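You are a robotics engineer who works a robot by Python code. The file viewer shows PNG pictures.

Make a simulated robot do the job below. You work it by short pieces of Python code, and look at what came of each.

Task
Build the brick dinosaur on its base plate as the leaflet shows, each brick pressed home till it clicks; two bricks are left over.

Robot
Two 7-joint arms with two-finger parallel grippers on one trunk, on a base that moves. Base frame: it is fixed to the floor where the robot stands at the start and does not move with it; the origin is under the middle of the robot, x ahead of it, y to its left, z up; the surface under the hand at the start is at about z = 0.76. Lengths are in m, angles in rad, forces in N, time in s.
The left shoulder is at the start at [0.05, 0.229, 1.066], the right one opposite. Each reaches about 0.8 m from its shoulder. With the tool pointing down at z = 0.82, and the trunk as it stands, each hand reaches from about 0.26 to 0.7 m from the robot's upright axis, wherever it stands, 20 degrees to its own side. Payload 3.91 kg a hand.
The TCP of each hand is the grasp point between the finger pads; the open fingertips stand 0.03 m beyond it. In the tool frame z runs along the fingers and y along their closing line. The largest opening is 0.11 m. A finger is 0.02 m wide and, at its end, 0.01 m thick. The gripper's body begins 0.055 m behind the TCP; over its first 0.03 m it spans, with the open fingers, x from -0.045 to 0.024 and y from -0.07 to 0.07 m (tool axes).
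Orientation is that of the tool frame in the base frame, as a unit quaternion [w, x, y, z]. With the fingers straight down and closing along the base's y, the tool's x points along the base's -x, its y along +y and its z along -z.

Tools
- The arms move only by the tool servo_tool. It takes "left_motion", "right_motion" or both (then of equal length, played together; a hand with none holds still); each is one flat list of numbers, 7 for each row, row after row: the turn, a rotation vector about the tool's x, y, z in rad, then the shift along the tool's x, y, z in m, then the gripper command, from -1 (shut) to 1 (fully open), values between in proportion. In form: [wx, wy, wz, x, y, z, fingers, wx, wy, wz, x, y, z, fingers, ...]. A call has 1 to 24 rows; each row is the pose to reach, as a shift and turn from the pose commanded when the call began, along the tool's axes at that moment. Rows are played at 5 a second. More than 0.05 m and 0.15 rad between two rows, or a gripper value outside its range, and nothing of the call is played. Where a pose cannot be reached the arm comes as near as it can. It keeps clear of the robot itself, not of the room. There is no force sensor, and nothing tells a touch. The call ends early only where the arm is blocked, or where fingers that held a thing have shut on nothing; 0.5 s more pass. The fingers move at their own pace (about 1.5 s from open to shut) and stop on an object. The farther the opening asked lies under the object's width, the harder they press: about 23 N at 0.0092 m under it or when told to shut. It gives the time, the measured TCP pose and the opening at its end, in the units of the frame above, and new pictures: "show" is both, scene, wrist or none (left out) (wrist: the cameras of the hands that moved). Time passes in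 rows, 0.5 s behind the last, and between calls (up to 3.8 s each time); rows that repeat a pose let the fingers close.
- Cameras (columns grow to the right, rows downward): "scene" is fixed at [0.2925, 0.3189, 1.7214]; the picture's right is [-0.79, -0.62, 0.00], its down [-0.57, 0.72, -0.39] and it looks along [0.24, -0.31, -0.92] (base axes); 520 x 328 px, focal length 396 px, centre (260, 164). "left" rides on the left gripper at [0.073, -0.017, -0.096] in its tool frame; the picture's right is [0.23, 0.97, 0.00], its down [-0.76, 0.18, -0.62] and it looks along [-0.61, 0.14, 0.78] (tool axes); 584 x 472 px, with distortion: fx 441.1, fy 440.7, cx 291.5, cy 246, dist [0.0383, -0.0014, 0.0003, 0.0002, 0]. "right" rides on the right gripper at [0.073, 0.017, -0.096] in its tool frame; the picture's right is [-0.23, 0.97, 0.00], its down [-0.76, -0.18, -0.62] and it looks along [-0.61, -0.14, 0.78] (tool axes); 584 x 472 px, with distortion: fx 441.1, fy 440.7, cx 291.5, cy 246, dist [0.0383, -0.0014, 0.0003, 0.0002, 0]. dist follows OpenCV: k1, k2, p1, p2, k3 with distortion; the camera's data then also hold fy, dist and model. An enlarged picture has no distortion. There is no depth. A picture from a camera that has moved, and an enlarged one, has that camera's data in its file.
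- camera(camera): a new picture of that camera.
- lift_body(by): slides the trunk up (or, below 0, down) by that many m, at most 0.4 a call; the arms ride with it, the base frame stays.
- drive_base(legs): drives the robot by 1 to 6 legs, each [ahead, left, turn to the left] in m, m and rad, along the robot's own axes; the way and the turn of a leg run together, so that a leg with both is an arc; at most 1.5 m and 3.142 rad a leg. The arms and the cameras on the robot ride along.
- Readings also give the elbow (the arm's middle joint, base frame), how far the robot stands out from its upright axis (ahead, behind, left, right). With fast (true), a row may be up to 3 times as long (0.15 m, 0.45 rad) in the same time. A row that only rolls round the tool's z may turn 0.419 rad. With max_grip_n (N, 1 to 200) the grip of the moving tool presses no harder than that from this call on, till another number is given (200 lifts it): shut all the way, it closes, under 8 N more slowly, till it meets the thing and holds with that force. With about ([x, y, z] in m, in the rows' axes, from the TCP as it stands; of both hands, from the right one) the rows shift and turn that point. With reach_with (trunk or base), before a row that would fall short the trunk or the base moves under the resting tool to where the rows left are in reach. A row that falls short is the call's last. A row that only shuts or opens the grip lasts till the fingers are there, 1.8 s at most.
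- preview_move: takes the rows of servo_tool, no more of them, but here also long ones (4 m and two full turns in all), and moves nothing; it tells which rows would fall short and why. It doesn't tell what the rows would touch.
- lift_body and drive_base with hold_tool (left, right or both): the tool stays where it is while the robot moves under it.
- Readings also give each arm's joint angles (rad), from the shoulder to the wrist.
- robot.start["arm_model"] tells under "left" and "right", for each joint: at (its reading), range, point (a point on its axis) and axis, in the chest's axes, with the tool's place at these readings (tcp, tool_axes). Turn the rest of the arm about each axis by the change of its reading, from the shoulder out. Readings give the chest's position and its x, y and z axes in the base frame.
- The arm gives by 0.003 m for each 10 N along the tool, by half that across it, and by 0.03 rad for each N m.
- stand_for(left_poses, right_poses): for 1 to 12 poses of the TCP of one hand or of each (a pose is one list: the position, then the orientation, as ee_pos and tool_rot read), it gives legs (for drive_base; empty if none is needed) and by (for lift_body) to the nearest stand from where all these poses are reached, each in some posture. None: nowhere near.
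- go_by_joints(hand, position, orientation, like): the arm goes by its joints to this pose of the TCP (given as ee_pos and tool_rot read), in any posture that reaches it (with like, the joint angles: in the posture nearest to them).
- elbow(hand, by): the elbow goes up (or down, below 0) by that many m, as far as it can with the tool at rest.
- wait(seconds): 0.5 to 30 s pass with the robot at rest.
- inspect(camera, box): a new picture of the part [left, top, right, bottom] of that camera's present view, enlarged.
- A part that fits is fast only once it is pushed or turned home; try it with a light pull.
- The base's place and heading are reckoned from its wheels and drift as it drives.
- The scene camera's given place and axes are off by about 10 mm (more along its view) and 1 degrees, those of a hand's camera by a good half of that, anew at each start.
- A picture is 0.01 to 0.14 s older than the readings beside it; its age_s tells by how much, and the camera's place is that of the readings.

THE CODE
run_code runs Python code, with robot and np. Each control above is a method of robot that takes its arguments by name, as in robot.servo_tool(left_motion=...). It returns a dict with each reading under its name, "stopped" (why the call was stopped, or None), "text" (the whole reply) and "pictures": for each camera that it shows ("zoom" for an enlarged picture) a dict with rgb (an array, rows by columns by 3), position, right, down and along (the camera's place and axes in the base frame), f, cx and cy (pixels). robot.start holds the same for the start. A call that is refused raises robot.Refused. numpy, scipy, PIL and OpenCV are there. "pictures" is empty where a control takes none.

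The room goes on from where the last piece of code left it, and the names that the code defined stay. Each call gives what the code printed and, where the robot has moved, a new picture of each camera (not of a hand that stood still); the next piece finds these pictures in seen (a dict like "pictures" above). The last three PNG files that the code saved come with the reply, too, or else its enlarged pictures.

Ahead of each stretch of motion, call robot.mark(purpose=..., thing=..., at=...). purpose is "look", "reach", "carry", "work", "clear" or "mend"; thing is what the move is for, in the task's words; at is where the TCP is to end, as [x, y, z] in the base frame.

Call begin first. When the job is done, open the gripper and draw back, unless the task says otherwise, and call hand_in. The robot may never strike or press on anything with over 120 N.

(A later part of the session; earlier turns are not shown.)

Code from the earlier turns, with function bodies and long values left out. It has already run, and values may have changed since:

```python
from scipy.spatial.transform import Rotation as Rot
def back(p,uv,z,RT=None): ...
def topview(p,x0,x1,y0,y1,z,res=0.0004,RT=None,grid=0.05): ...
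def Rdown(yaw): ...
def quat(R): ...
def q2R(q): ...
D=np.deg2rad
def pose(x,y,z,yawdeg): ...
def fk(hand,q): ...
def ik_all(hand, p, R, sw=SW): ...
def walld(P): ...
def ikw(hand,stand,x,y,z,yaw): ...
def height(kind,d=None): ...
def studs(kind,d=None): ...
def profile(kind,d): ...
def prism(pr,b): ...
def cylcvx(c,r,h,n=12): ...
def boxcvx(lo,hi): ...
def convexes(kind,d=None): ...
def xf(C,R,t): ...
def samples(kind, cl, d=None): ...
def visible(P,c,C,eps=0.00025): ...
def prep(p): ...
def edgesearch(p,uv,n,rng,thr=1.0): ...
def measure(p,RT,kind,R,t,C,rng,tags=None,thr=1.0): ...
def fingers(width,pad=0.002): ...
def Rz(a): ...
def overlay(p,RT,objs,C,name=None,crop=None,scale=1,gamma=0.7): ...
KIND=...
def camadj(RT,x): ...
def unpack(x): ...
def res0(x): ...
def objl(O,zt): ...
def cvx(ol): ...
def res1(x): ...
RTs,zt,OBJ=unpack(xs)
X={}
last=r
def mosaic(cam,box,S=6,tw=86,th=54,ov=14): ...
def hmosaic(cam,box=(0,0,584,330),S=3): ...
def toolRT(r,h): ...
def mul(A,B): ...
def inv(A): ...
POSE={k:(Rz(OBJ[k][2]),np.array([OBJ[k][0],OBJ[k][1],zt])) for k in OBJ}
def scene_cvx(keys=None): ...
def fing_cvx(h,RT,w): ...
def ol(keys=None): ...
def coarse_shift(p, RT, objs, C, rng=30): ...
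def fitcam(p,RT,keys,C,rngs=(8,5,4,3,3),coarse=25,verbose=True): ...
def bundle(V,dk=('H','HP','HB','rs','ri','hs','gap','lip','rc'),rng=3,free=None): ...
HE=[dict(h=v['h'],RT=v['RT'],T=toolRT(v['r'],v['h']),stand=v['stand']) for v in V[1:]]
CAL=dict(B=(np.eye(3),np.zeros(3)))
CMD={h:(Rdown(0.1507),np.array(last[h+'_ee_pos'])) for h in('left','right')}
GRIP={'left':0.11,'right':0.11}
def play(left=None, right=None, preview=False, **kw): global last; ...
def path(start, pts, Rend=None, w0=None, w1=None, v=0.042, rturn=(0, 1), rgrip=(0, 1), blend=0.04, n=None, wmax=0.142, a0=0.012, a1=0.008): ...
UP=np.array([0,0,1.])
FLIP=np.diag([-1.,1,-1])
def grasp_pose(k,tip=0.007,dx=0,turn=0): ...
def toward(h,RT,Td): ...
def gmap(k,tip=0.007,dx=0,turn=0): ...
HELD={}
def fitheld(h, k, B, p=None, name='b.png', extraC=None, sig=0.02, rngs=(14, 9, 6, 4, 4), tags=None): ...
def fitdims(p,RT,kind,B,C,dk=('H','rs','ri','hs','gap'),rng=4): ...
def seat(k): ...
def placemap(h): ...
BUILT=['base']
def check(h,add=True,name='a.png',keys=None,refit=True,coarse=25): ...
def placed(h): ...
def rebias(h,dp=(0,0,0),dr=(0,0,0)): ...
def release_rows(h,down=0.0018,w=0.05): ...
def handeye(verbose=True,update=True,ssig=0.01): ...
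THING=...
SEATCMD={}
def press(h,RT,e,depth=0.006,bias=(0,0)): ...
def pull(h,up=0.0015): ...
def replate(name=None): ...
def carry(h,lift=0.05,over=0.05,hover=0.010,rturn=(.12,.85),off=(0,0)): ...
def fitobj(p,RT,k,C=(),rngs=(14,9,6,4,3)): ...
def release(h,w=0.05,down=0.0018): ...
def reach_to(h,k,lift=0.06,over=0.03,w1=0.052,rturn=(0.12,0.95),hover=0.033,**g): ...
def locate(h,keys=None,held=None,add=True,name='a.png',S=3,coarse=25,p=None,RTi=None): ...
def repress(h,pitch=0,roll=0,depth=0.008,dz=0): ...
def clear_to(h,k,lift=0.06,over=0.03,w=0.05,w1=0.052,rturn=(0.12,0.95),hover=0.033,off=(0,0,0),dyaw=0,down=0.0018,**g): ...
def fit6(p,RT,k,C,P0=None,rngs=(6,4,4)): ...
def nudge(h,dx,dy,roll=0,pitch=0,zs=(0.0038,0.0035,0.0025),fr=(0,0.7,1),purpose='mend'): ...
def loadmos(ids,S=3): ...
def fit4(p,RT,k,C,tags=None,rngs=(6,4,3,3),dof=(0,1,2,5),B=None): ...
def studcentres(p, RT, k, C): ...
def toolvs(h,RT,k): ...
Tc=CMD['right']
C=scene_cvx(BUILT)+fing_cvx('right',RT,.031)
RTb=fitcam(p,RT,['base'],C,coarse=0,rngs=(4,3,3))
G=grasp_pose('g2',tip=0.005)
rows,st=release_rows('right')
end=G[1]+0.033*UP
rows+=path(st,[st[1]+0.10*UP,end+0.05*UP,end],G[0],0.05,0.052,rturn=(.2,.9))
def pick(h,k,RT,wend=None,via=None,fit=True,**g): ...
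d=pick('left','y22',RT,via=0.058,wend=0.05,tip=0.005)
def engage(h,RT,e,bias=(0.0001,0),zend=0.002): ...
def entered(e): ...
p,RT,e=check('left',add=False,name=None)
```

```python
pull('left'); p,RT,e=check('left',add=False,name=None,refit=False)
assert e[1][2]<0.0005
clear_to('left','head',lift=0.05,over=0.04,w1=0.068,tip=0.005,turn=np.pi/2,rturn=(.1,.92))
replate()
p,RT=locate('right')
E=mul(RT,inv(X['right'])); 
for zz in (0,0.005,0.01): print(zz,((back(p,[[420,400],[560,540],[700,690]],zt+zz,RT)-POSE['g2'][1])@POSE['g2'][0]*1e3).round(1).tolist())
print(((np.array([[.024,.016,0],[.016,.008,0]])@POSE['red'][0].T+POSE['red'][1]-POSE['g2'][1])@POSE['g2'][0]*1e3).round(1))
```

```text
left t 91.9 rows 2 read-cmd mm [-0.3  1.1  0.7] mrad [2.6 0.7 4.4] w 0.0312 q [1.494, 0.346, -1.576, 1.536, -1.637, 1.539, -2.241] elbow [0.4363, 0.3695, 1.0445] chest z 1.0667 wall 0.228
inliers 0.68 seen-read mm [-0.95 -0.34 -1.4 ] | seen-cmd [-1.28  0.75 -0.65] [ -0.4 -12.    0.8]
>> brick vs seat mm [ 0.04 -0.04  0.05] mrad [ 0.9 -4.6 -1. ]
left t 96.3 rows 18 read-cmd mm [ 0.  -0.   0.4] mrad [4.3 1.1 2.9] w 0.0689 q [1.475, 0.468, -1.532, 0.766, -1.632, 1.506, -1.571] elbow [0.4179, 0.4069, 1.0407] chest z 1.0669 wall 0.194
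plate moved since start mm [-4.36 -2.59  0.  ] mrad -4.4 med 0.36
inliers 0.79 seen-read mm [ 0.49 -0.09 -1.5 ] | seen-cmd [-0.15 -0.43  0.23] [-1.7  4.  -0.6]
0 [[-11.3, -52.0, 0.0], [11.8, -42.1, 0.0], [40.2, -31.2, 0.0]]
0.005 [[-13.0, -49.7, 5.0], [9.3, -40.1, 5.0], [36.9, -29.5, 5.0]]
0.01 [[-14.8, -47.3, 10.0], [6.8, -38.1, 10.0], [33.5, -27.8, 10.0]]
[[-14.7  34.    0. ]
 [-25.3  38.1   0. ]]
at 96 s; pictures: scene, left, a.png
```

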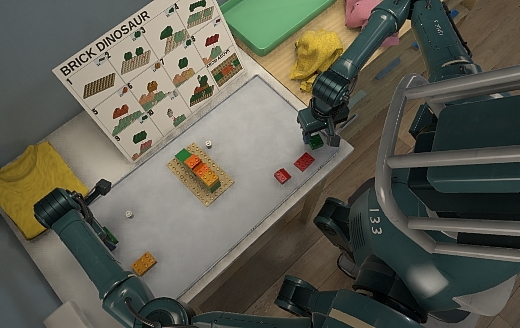

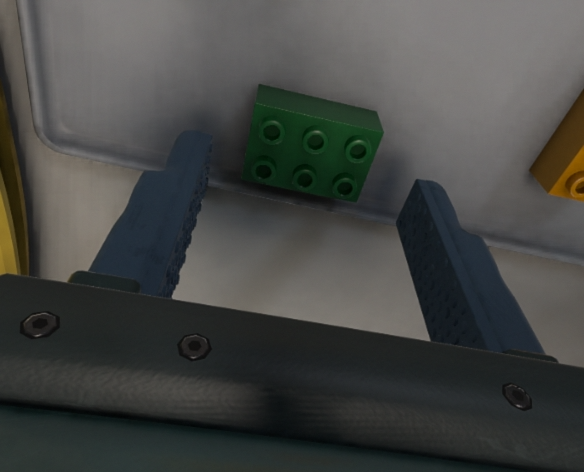

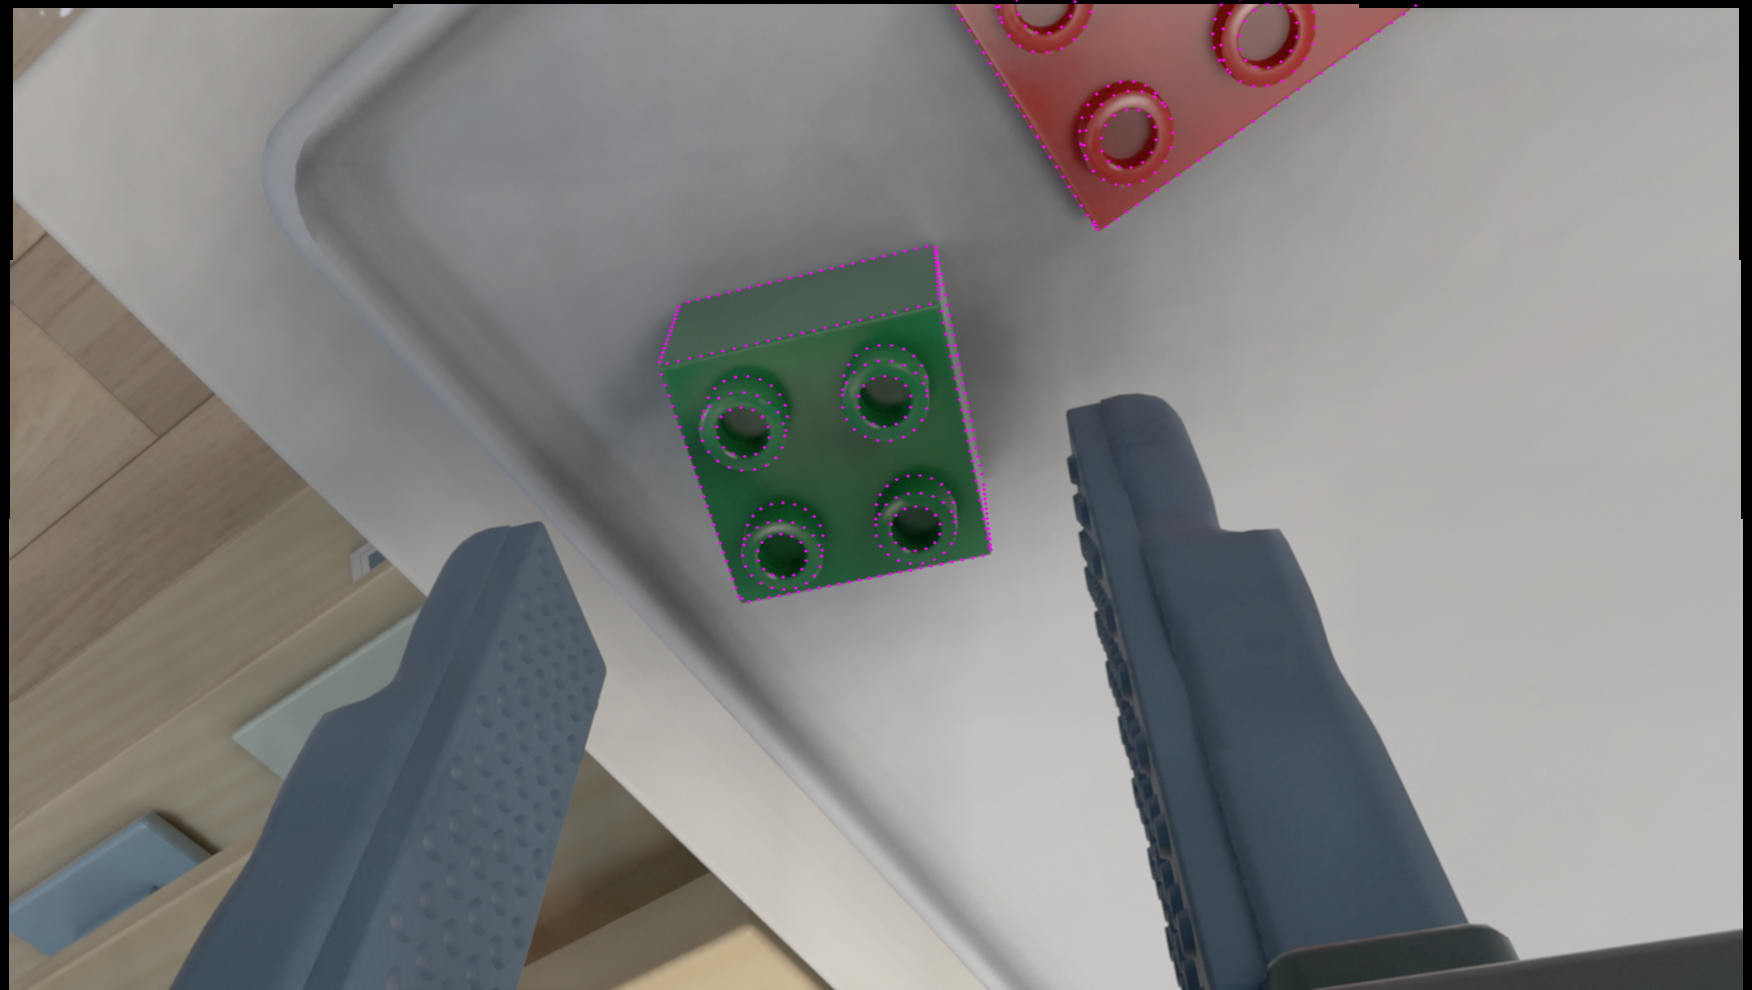

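```python
d=pick('right','g2',RT,wend=0.041,tip=0.007)
assert d<0.003 and last['right_width']>0.028
carry('right',0.09,0.045)
p,RT,e=check('right')
```

```text
right t 97.9 rows 5 read-cmd mm [0.3 0.1 0.5] mrad [ 1.6  1.1 -1.1] w 0.0308 q [1.44, 1.004, -1.758, 2.386, -1.843, 1.417, -1.045] elbow [0.4398, -0.4311, 1.0408] chest z 1.0669 wall 0.198
held g2 n 284 / 284 med 0.37 pos [-0.22 -0.29 37.  ] drot mrad [ 2.2 -1.5 -4. ]
right t 101.3 rows 15 read-cmd mm [-1.5 -0.1  1.5] mrad [-2.2  0.8  2.8] w 0.0307 q [1.581, 0.077, -1.597, 1.321, -1.55, 1.55, -1.602] elbow [0.5303, -0.171, 1.0691] chest z 1.0663 wall 0.197
held g2 n 283 / 284 med 0.29 pos [-0.14 -0.29 37.  ] drot mrad [-0.2  4.  -0.1]
inliers 0.72 seen-read mm [ 1.07  0.46 -1.86] | seen-cmd [-0.39  0.37 -0.34] [-2.8 -2.3  1.1]
>> brick vs seat mm [-0.43  0.23  9.67] mrad [-2.3  1.3  1.3]
at 101 s; pictures: scene, right, b.png, a.png
```

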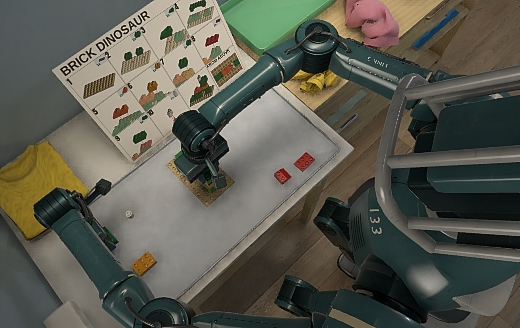

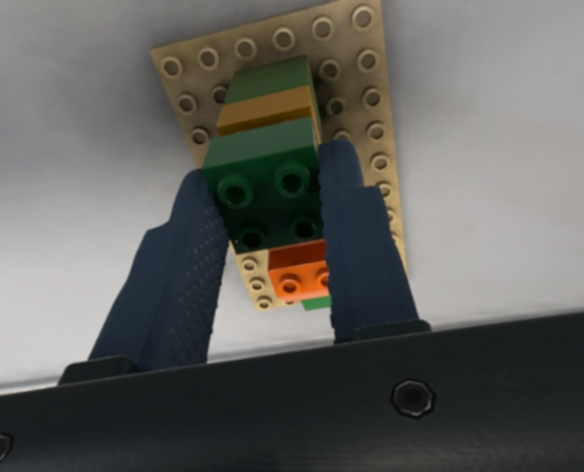

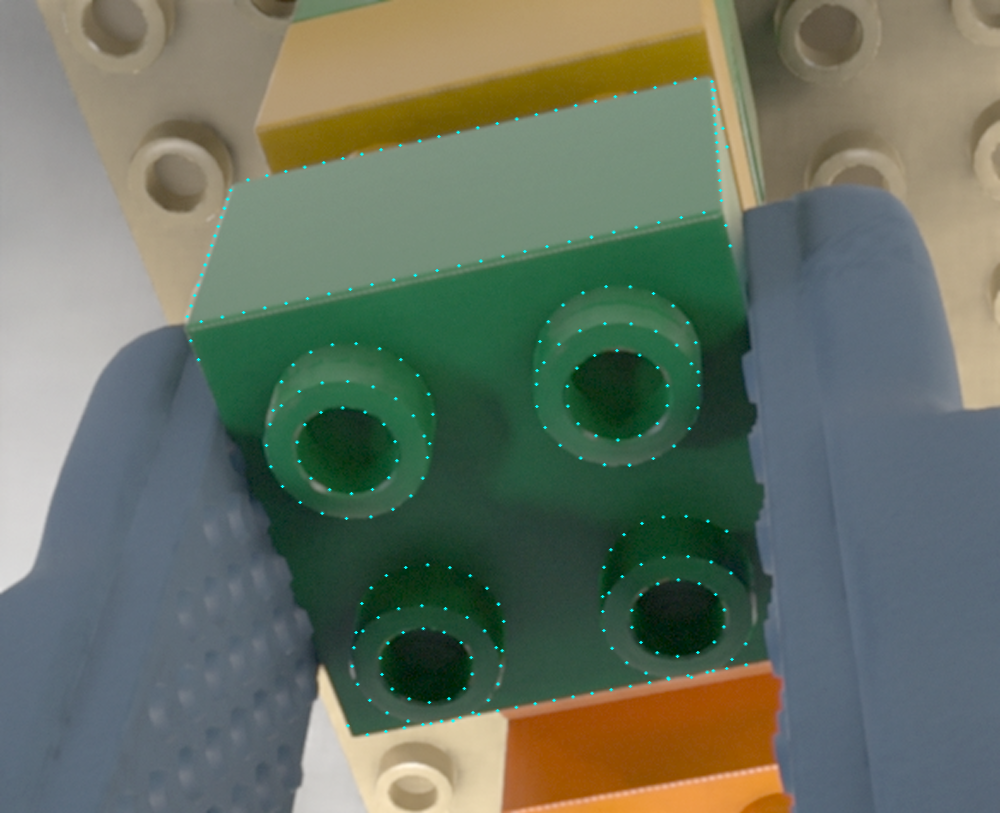

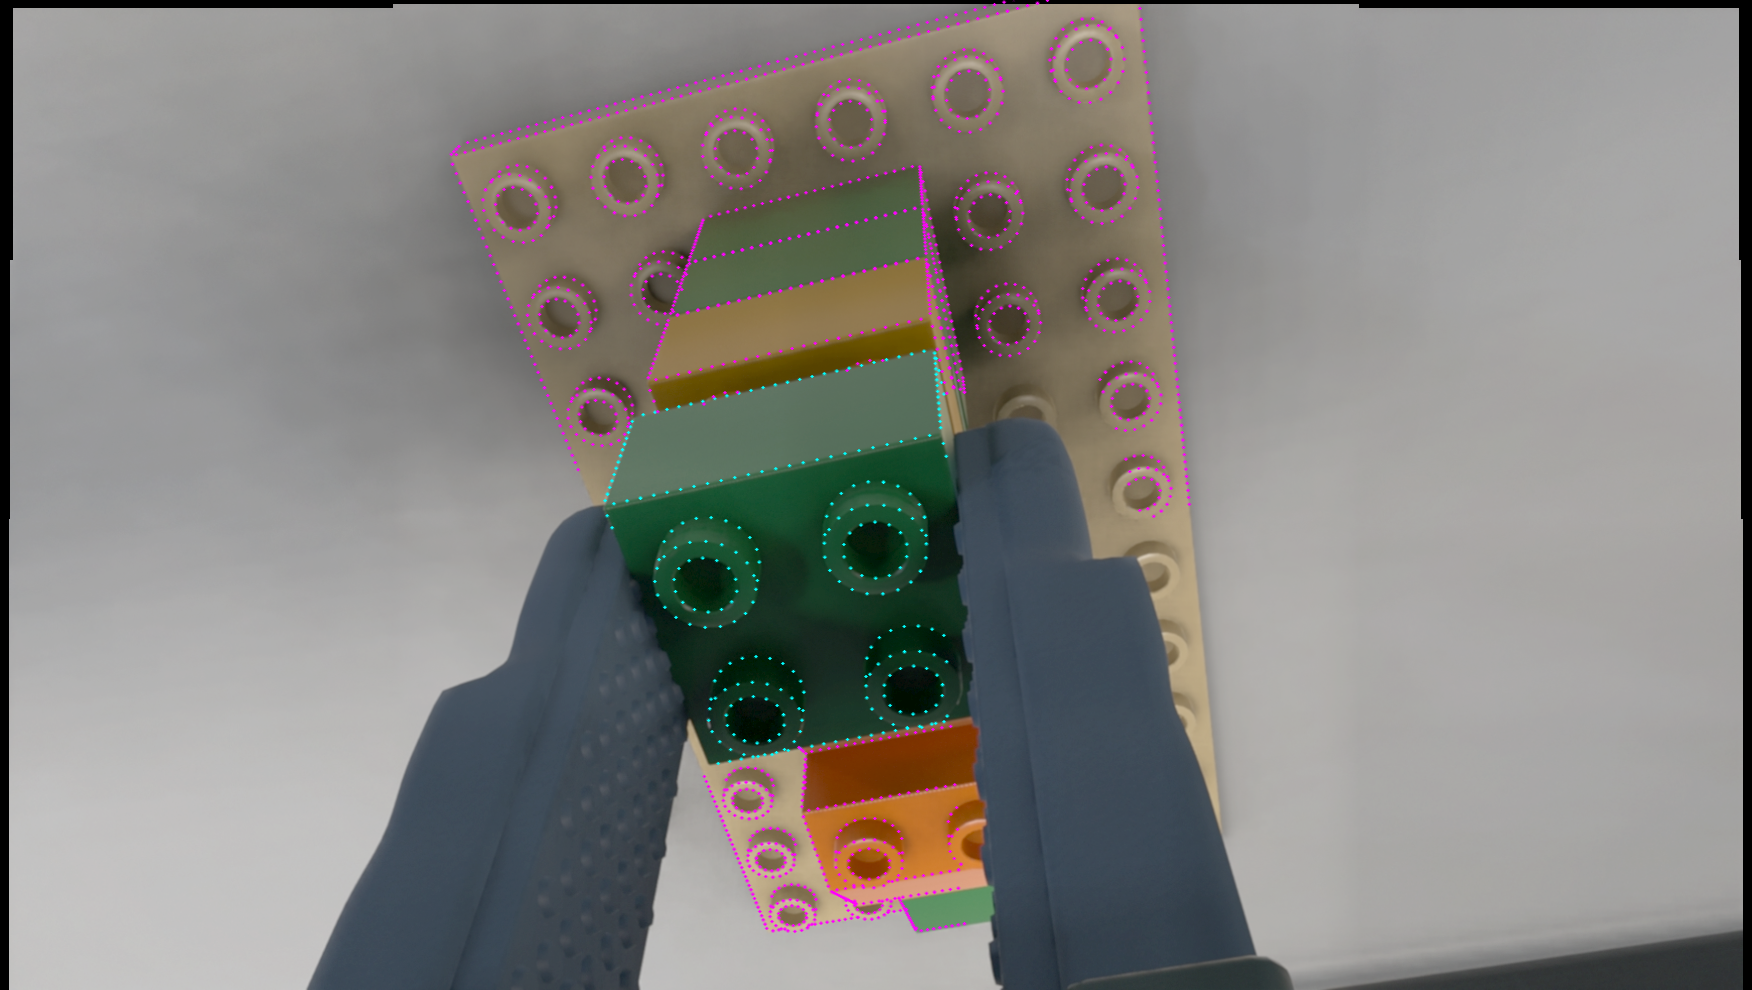

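```python
engage('right',RT,e)
p,RT,e=check('right',add=False,name=None,refit=False)
assert entered(e)
def level(e,load=0.003):
    rv=Rot.from_matrix(e[0]).as_rotvec(); return dict(roll=float(-0.6*rv[0]),pitch=float(load-0.6*rv[1]))
repress('right',depth=0.011,**level(e))
p,RT,e=check('right',add=False,name=None)
```

```text
right t 102.1 rows 3 read-cmd mm [0.3 0.9 1.5] mrad [-1.2  1.5  4. ] w 0.0307 q [1.571, 0.079, -1.604, 1.321, -1.559, 1.538, -1.604] elbow [0.5308, -0.1718, 1.0677] chest z 1.0664 wall 0.197
inliers 0.71 seen-read mm [-0.63 -0.59 -0.71] | seen-cmd [-0.33  0.33  0.78] [-2.4 -2.4  1.7]
>> brick vs seat mm [0.15 0.01 3.11] mrad [-0.7  0.6  0.5]
right t 103.1 rows 4 read-cmd mm [-0.5 -0.4 12.4] mrad [-0.2 -3.2  2. ] w 0.0307 q [1.564, 0.077, -1.607, 1.316, -1.567, 1.531, -1.606] elbow [0.5274, -0.1698, 1.0634] chest z 1.0669 wall 0.196
held g2 n 283 / 284 med 0.33 pos [-0.34 -0.37 37.17] drot mrad [ 0.9 -3.9  1.6]
inliers 0.72 seen-read mm [-0.13  0.78 -2.11] | seen-cmd [-0.62  0.34 10.28] [-1.4 -8.4  1.5]
>> brick vs seat mm [ 0.27 -0.04 -0.55] mrad [ 0.6 -6.5 -1.2]
at 103 s; pictures: scene, right, b.png
```

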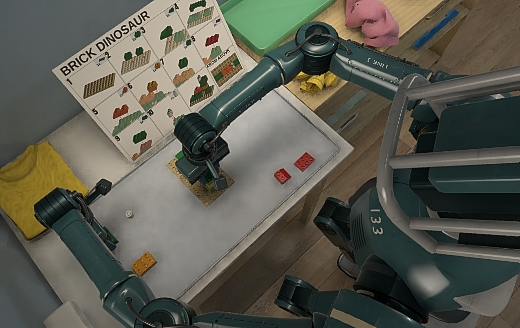

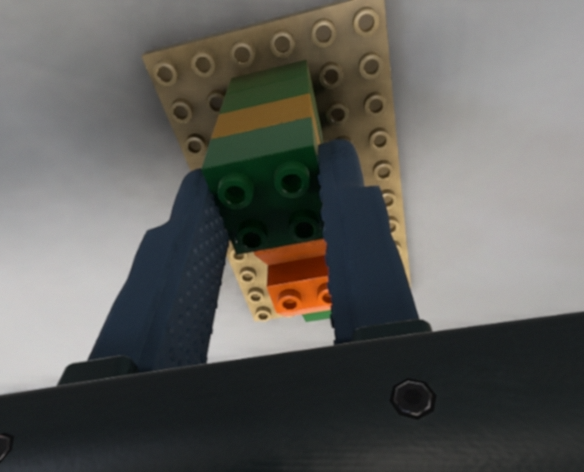

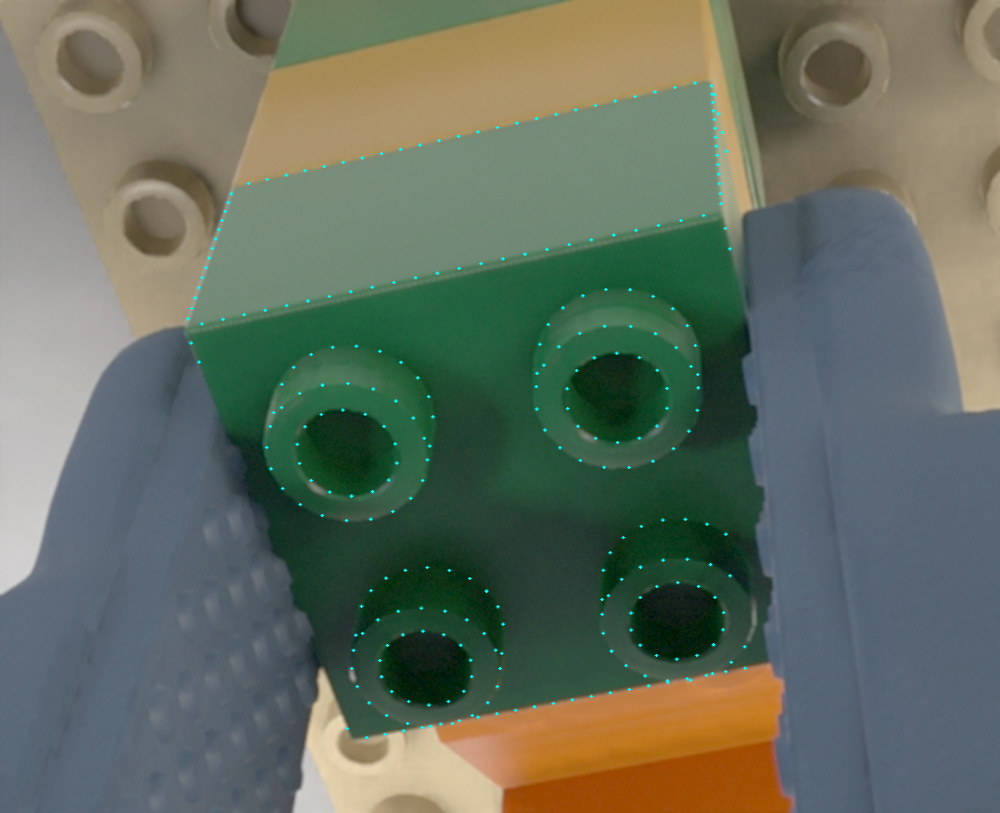

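```python
pull('right',up=0.0012); p,RT,e=check('right',add=False,name=None,refit=False)
assert e[1][2]<0.0001
release('right')
reach_to('right','red',lift=0.05,over=0.06,w1=0.048,tip=0.001,dx=0.008,hover=0.028)
replate()
p,RT=locate('right')
```

```text
right t 103.7 rows 2 read-cmd mm [-0.3 -0.2  0.5] mrad [-2.1 -1.   2. ] w 0.0307 q [1.567, 0.079, -1.606, 1.321, -1.564, 1.534, -1.602] elbow [0.531, -0.1715, 1.064] chest z 1.0658 wall 0.196
inliers 0.71 seen-read mm [-0.33  0.58 -2.37] | seen-cmd [-0.62  0.33 -1.88] [-1.6 -8.1  1.5]
>> brick vs seat mm [ 0.26 -0.05 -0.52] mrad [ 0.5 -6.2 -1.2]
right t 104.6 rows 2 read-cmd mm [-0.3 -0.4  1.8] mrad [-3.9  1.1  4. ] w 0.0496 q [1.566, 0.079, -1.607, 1.319, -1.562, 1.534, -1.606] elbow [0.531, -0.1715, 1.064] chest z 1.0662 wall 0.200
right t 108.3 rows 16 read-cmd mm [-1.8  1.1  0.6] mrad [-0.2 -2.8 -0.5] w 0.0496 q [1.529, 0.777, -1.756, 2.358, -1.745, 1.442, 0.291] elbow [0.4851, -0.3794, 1.0527] chest z 1.0675 wall 0.196
plate moved since start mm [-4.4  -2.43  0.  ] mrad -4.8 med 0.37
inliers 0.75 seen-read mm [ 0.7  -0.91  0.02] | seen-cmd [-1.06  0.14  0.65] [  4.4 -19.1  -0.2]
at 108 s; pictures: scene, right, a.png
```

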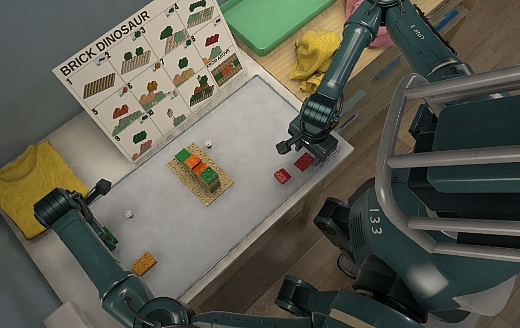

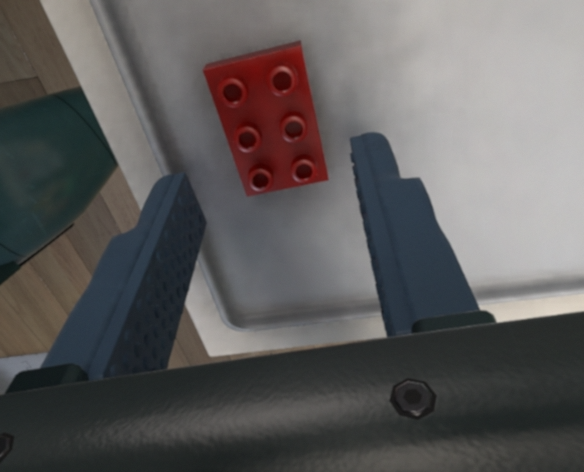

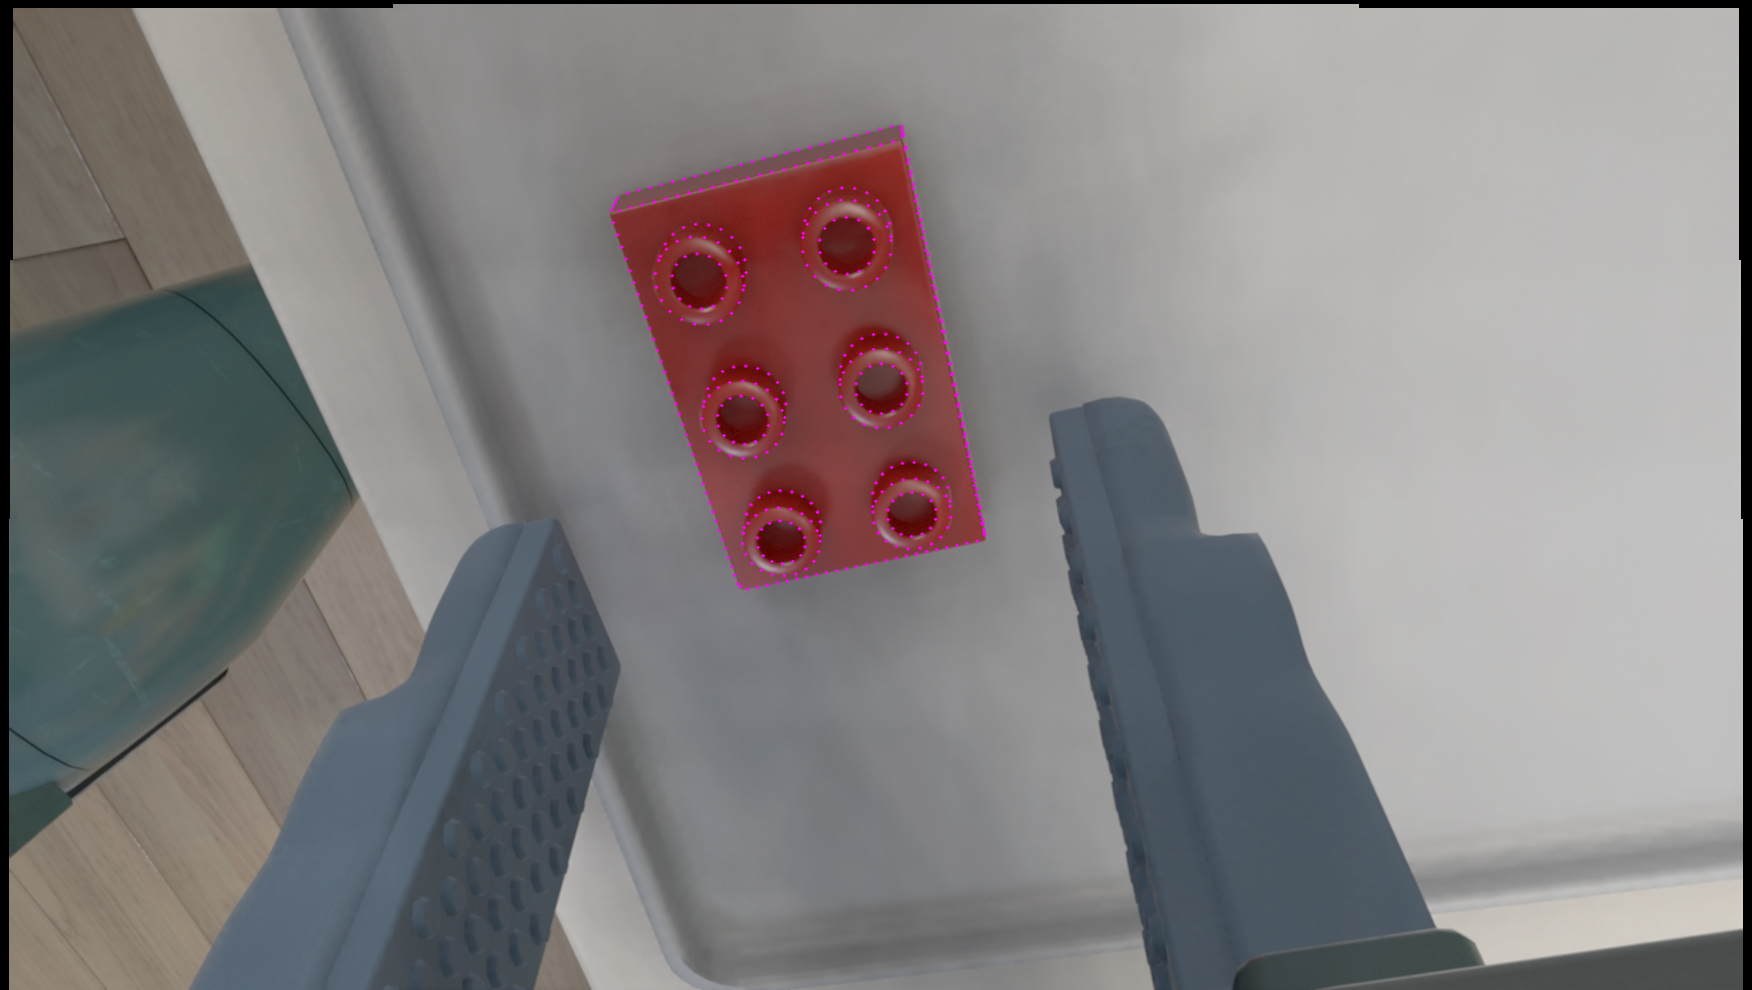

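```python
HE.pop()
def upright_fit(h,p,k):
    RTn=mul(inv(CAL['B']),mul(CMD[h],X[h]))
    B=fit4(p,RTn,k,fing_cvx(h,RTn,last[h+'_width']),tags=(0,4),rngs=(16,10,6),dof=(0,1,5) if KIND[k]!='cyl' else (0,1))
    B=fit4(p,RTn,k,fing_cvx(h,RTn,last[h+'_width']),B=B,dof=(0,1,2,5) if KIND[k]!='cyl' else (0,1))
    return mul(POSE[k],mul(inv(B),RTn))
RT=upright_fit('right',p,'red')
print(((back(p,[[470,250],[560,450],[670,800]],zt,RT)-POSE['red'][1])@POSE['red'][0]*1e3).round(1).tolist())
```

```text
red (0, 4) n 193 med 0.37 [0.19 0.18 0.  ] [0.  0.  1.6]
red None n 468 med 0.51 [ 0.24  0.14 -0.35] [0.  0.  1.1]
[[-21.8, -34.1, 0.0], [3.3, -33.3, 0.0], [60.5, -38.4, 0.0]]
at 108 s; pictures: none, as the robot has not moved
```

```python
_fh=fitheld
def fitheld(h,k,B,**kw):
    if KIND[k]=='p32': kw.setdefault('sig',0.004)
    return _fh(h,k,B,**kw)
d=pick('right','red',RT,wend=0.039,tip=0.001,dx=0.008)
assert d<0.003 and last['right_width']>0.028
carry('right',0.11,0.04,rturn=(.12,.9))
p,RT,e=check('right')
```

```text
right t 109.9 rows 5 read-cmd mm [-1.5  1.8  2.2] mrad [ 0.2  2.8 -0.2] w 0.0308 q [1.468, 0.768, -1.799, 2.334, -1.834, 1.408, 0.291] elbow [0.485, -0.3747, 1.0357] chest z 1.0675 wall 0.196
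held red n 390 / 391 med 0.47 pos [ 7.58 -0.3  32.22] drot mrad [ 0.4 -2.2  0.2]
right t 113.7 rows 17 read-cmd mm [-1.9  0.8 -0.5] mrad [ 1.3 -2.3  1.1] w 0.0308 q [1.611, 0.079, -1.587, 1.328, -1.529, 1.564, -1.599] elbow [0.528, -0.1719, 1.0757] chest z 1.0659 wall 0.199
held red n 389 / 390 med 0.39 pos [ 7.67 -0.27 32.04] drot mrad [-1.  -1.7 -0.4]
inliers 0.75 seen-read mm [ 0.38 -0.1   0.33] | seen-cmd [-1.47  0.74 -0.15] [ 3.3 -7.5  0.3]
>> brick vs seat mm [-1.42  0.68  9.98] mrad [ 5.3 -8.7  0.7]
at 114 s; pictures: scene, right, b.png, a.png
```

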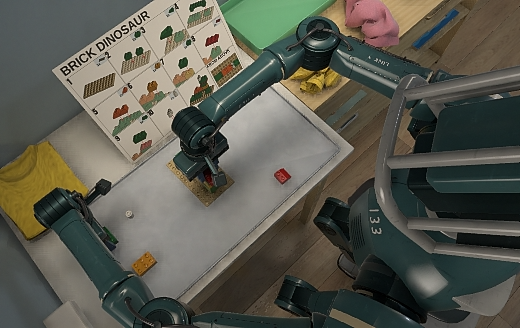

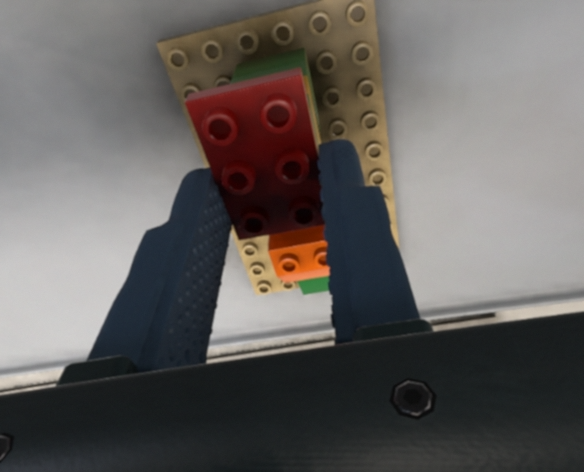

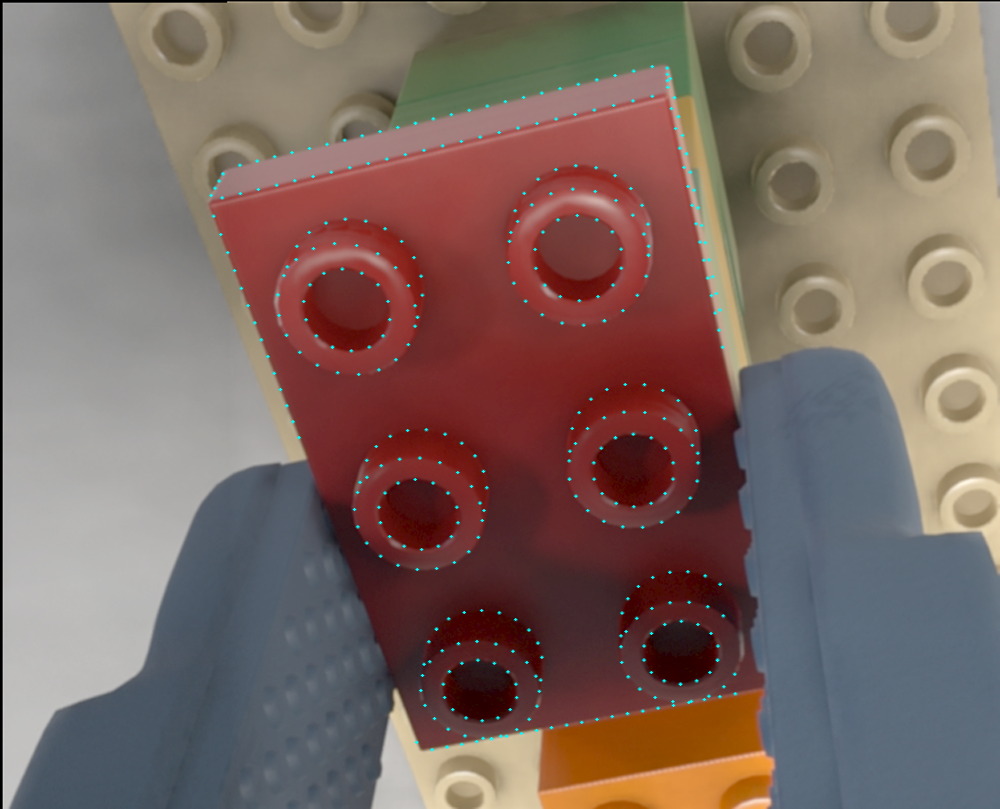

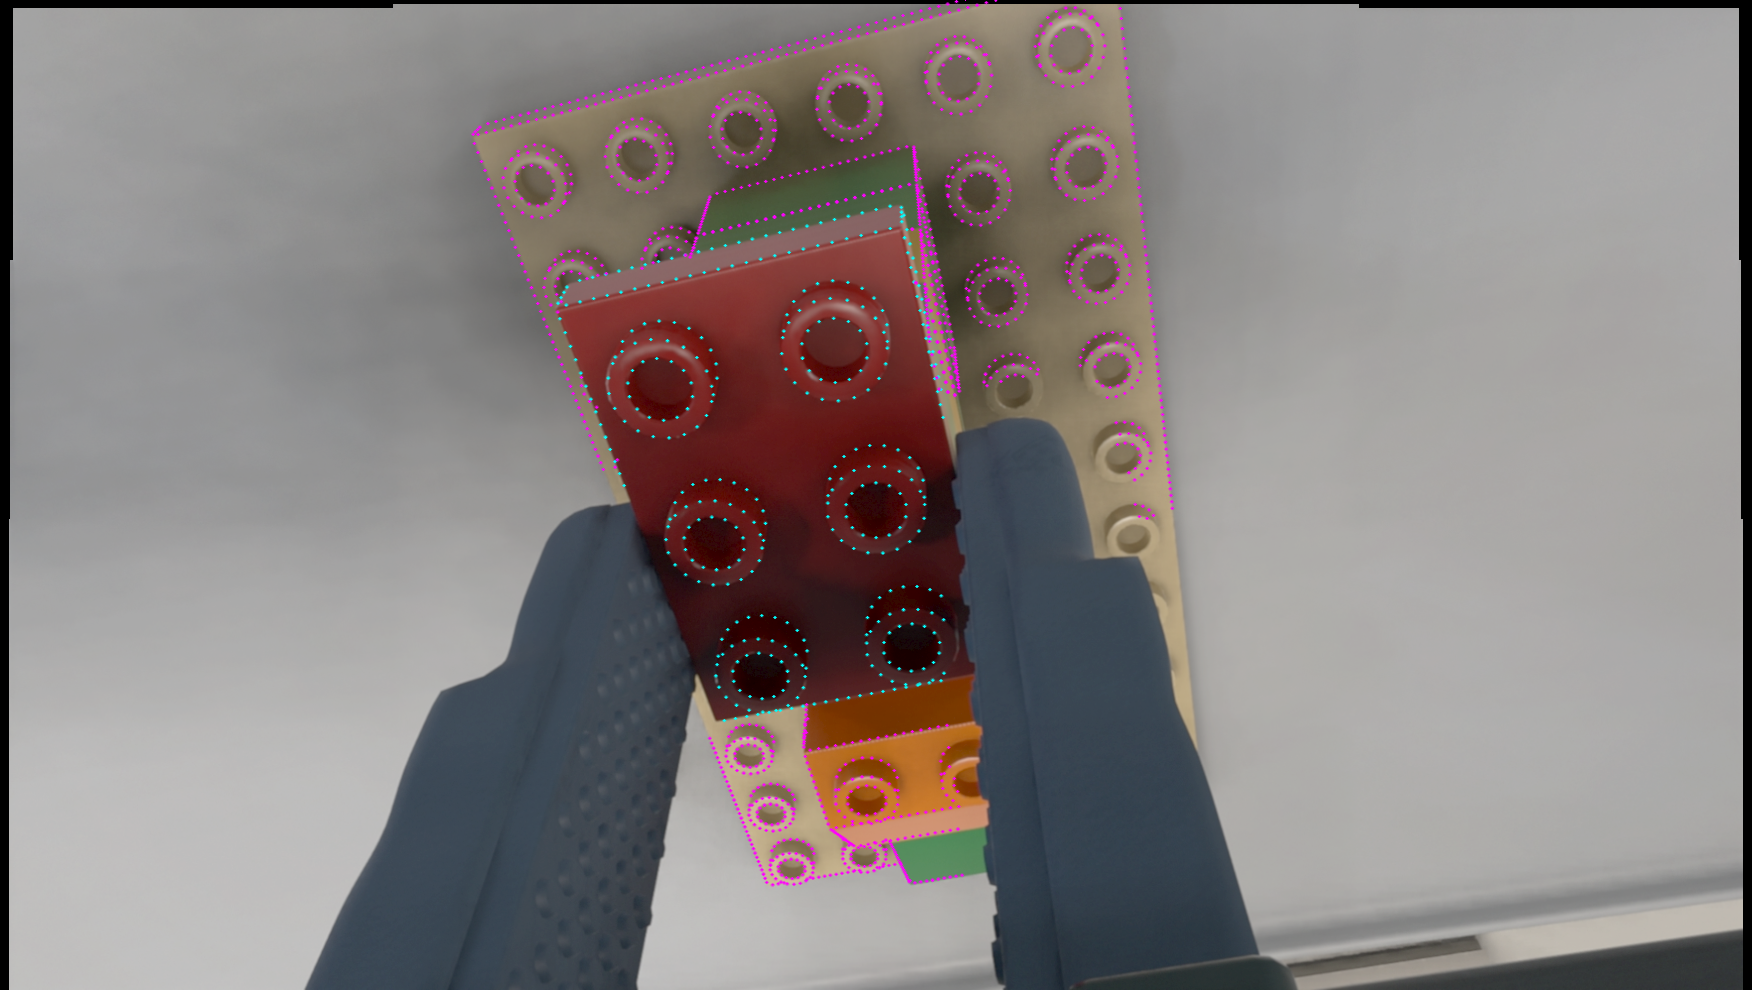

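```python
engage('right',RT,e,bias=(0,0))
p,RT,e=check('right',add=False,name=None,refit=False)
assert entered(e)
repress('right',depth=0.011,**level(e,0.005))
p,RT,e=check('right',add=False,name=None)
```

```text
right t 114.4 rows 3 read-cmd mm [-0.2  1.8  1.7] mrad [-0.6 -4.   3.9] w 0.0308 q [1.599, 0.075, -1.595, 1.314, -1.532, 1.56, -1.611] elbow [0.5291, -0.1688, 1.0716] chest z 1.066 wall 0.199
inliers 0.73 seen-read mm [-0.93 -0.92 -0.44] | seen-cmd [-1.11  0.87  1.21] [-0.5 -7.6  1.4]
>> brick vs seat mm [0.28 0.01 3.35] mrad [-1.1 -3.6  1.1]
right t 115.4 rows 4 read-cmd mm [-1.6  0.5 11.8] mrad [ 2.3 -3.3  1.7] w 0.0308 q [1.59, 0.075, -1.595, 1.304, -1.534, 1.555, -1.62] elbow [0.5322, -0.1726, 1.073] chest z 1.0656 wall 0.199
held red n 389 / 391 med 0.38 pos [ 7.68 -0.26 32.04] drot mrad [ 0.  -0.3 -0.1]
inliers 0.74 seen-read mm [ 0.32  0.21 -1.33] | seen-cmd [-1.28  0.75 10.48] [ 2.8 -7.1  0.6]
>> brick vs seat mm [ 0.09 -0.01 -0.38] mrad [2.7 4.2 0.4]
at 115 s; pictures: scene, right, b.png
```

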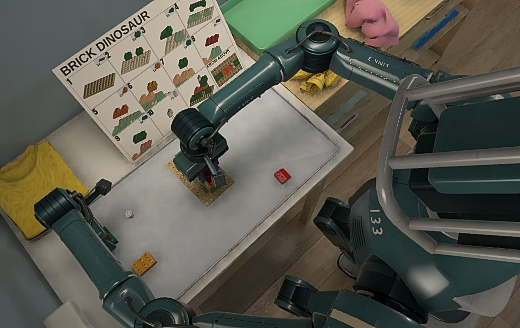

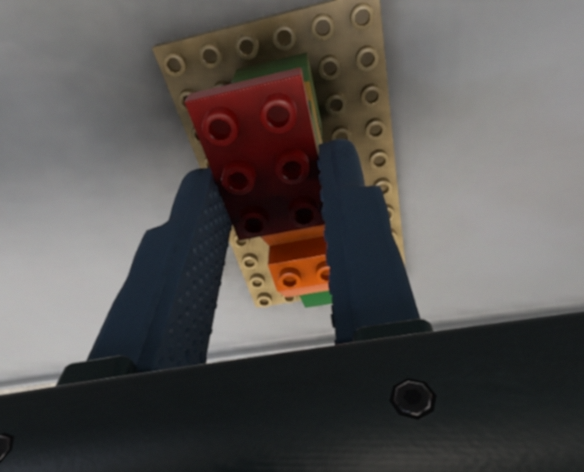

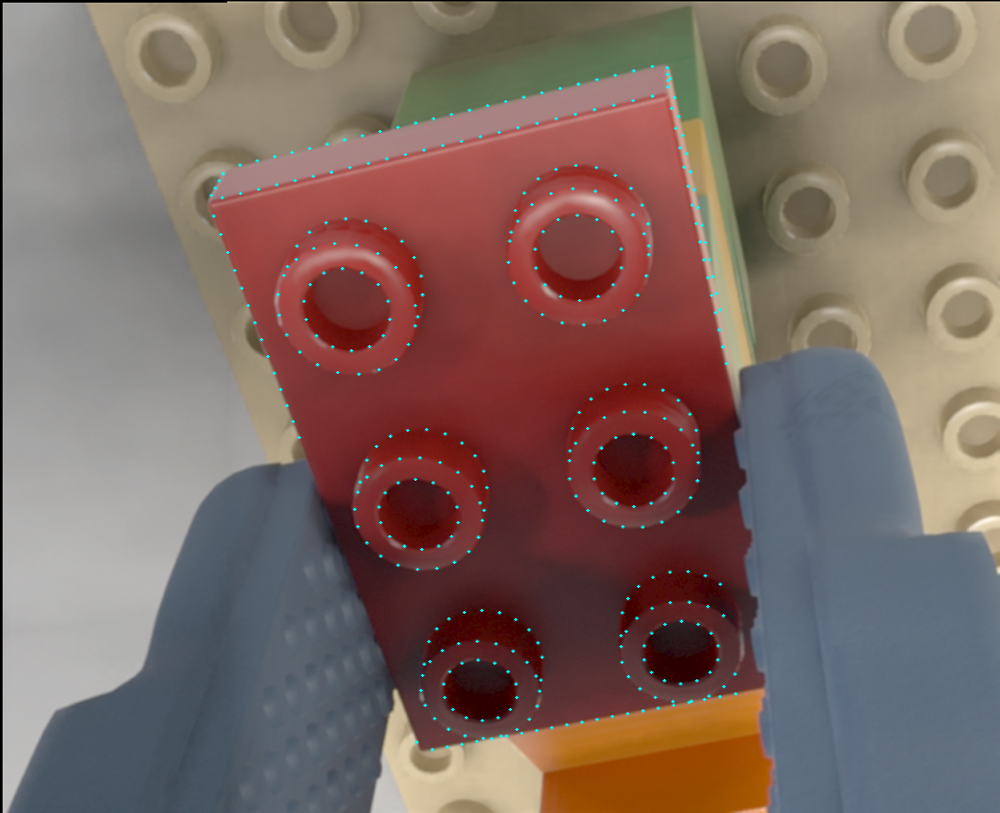

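```python
pull('right',up=0.0012); p,RT,e=check('right',add=False,name=None,refit=False)
assert e[1][2]<0.0001
POSE['wR']=(Rz(D(-8.2)),POSE['wR'][1]); POSE['wL']=(Rz(D(-8.2)),POSE['wL'][1])
clear_to('right','wR',lift=0.04,over=0,w1=0.036,tip=0.005,turn=-np.pi/2,off=(-0.005,-0.115,0.06),rturn=(.12,1))
replate('b.png')
p,RT=locate('left')
```

```text
right t 116.2 rows 2 read-cmd mm [-0.1 -0.8 -0.5] mrad [0.8 2.9 3.7] w 0.0308 q [1.593, 0.079, -1.593, 1.306, -1.527, 1.559, -1.621] elbow [0.5294, -0.1722, 1.0722] chest z 1.0646 wall 0.199
inliers 0.74 seen-read mm [-1.15  1.53 -1.32] | seen-cmd [-1.26  0.77 -1.81] [ 2.4 -6.6  0.8]
>> brick vs seat mm [ 0.1   0.   -0.47] mrad [2.3 4.7 0.6]
right t 120.0 rows 17 read-cmd mm [-0.4 -0.1  1.7] mrad [ 2.8 -0.2 -2.6] w 0.0377 q [1.63, 0.592, -1.616, 1.494, -1.518, 1.559, -0.374] elbow [0.5127, -0.3269, 1.0845] chest z 1.0666 wall 0.198
plate moved since start mm [-3.55 -3.32  0.  ] mrad -6.1 med 0.35
inliers 0.77 seen-read mm [ 0.45 -1.51 -0.41] | seen-cmd [-0.13 -0.25  0.11] [ 3.7 -4.  -1.4]
at 120 s; pictures: scene, right, b.png, a.png
```

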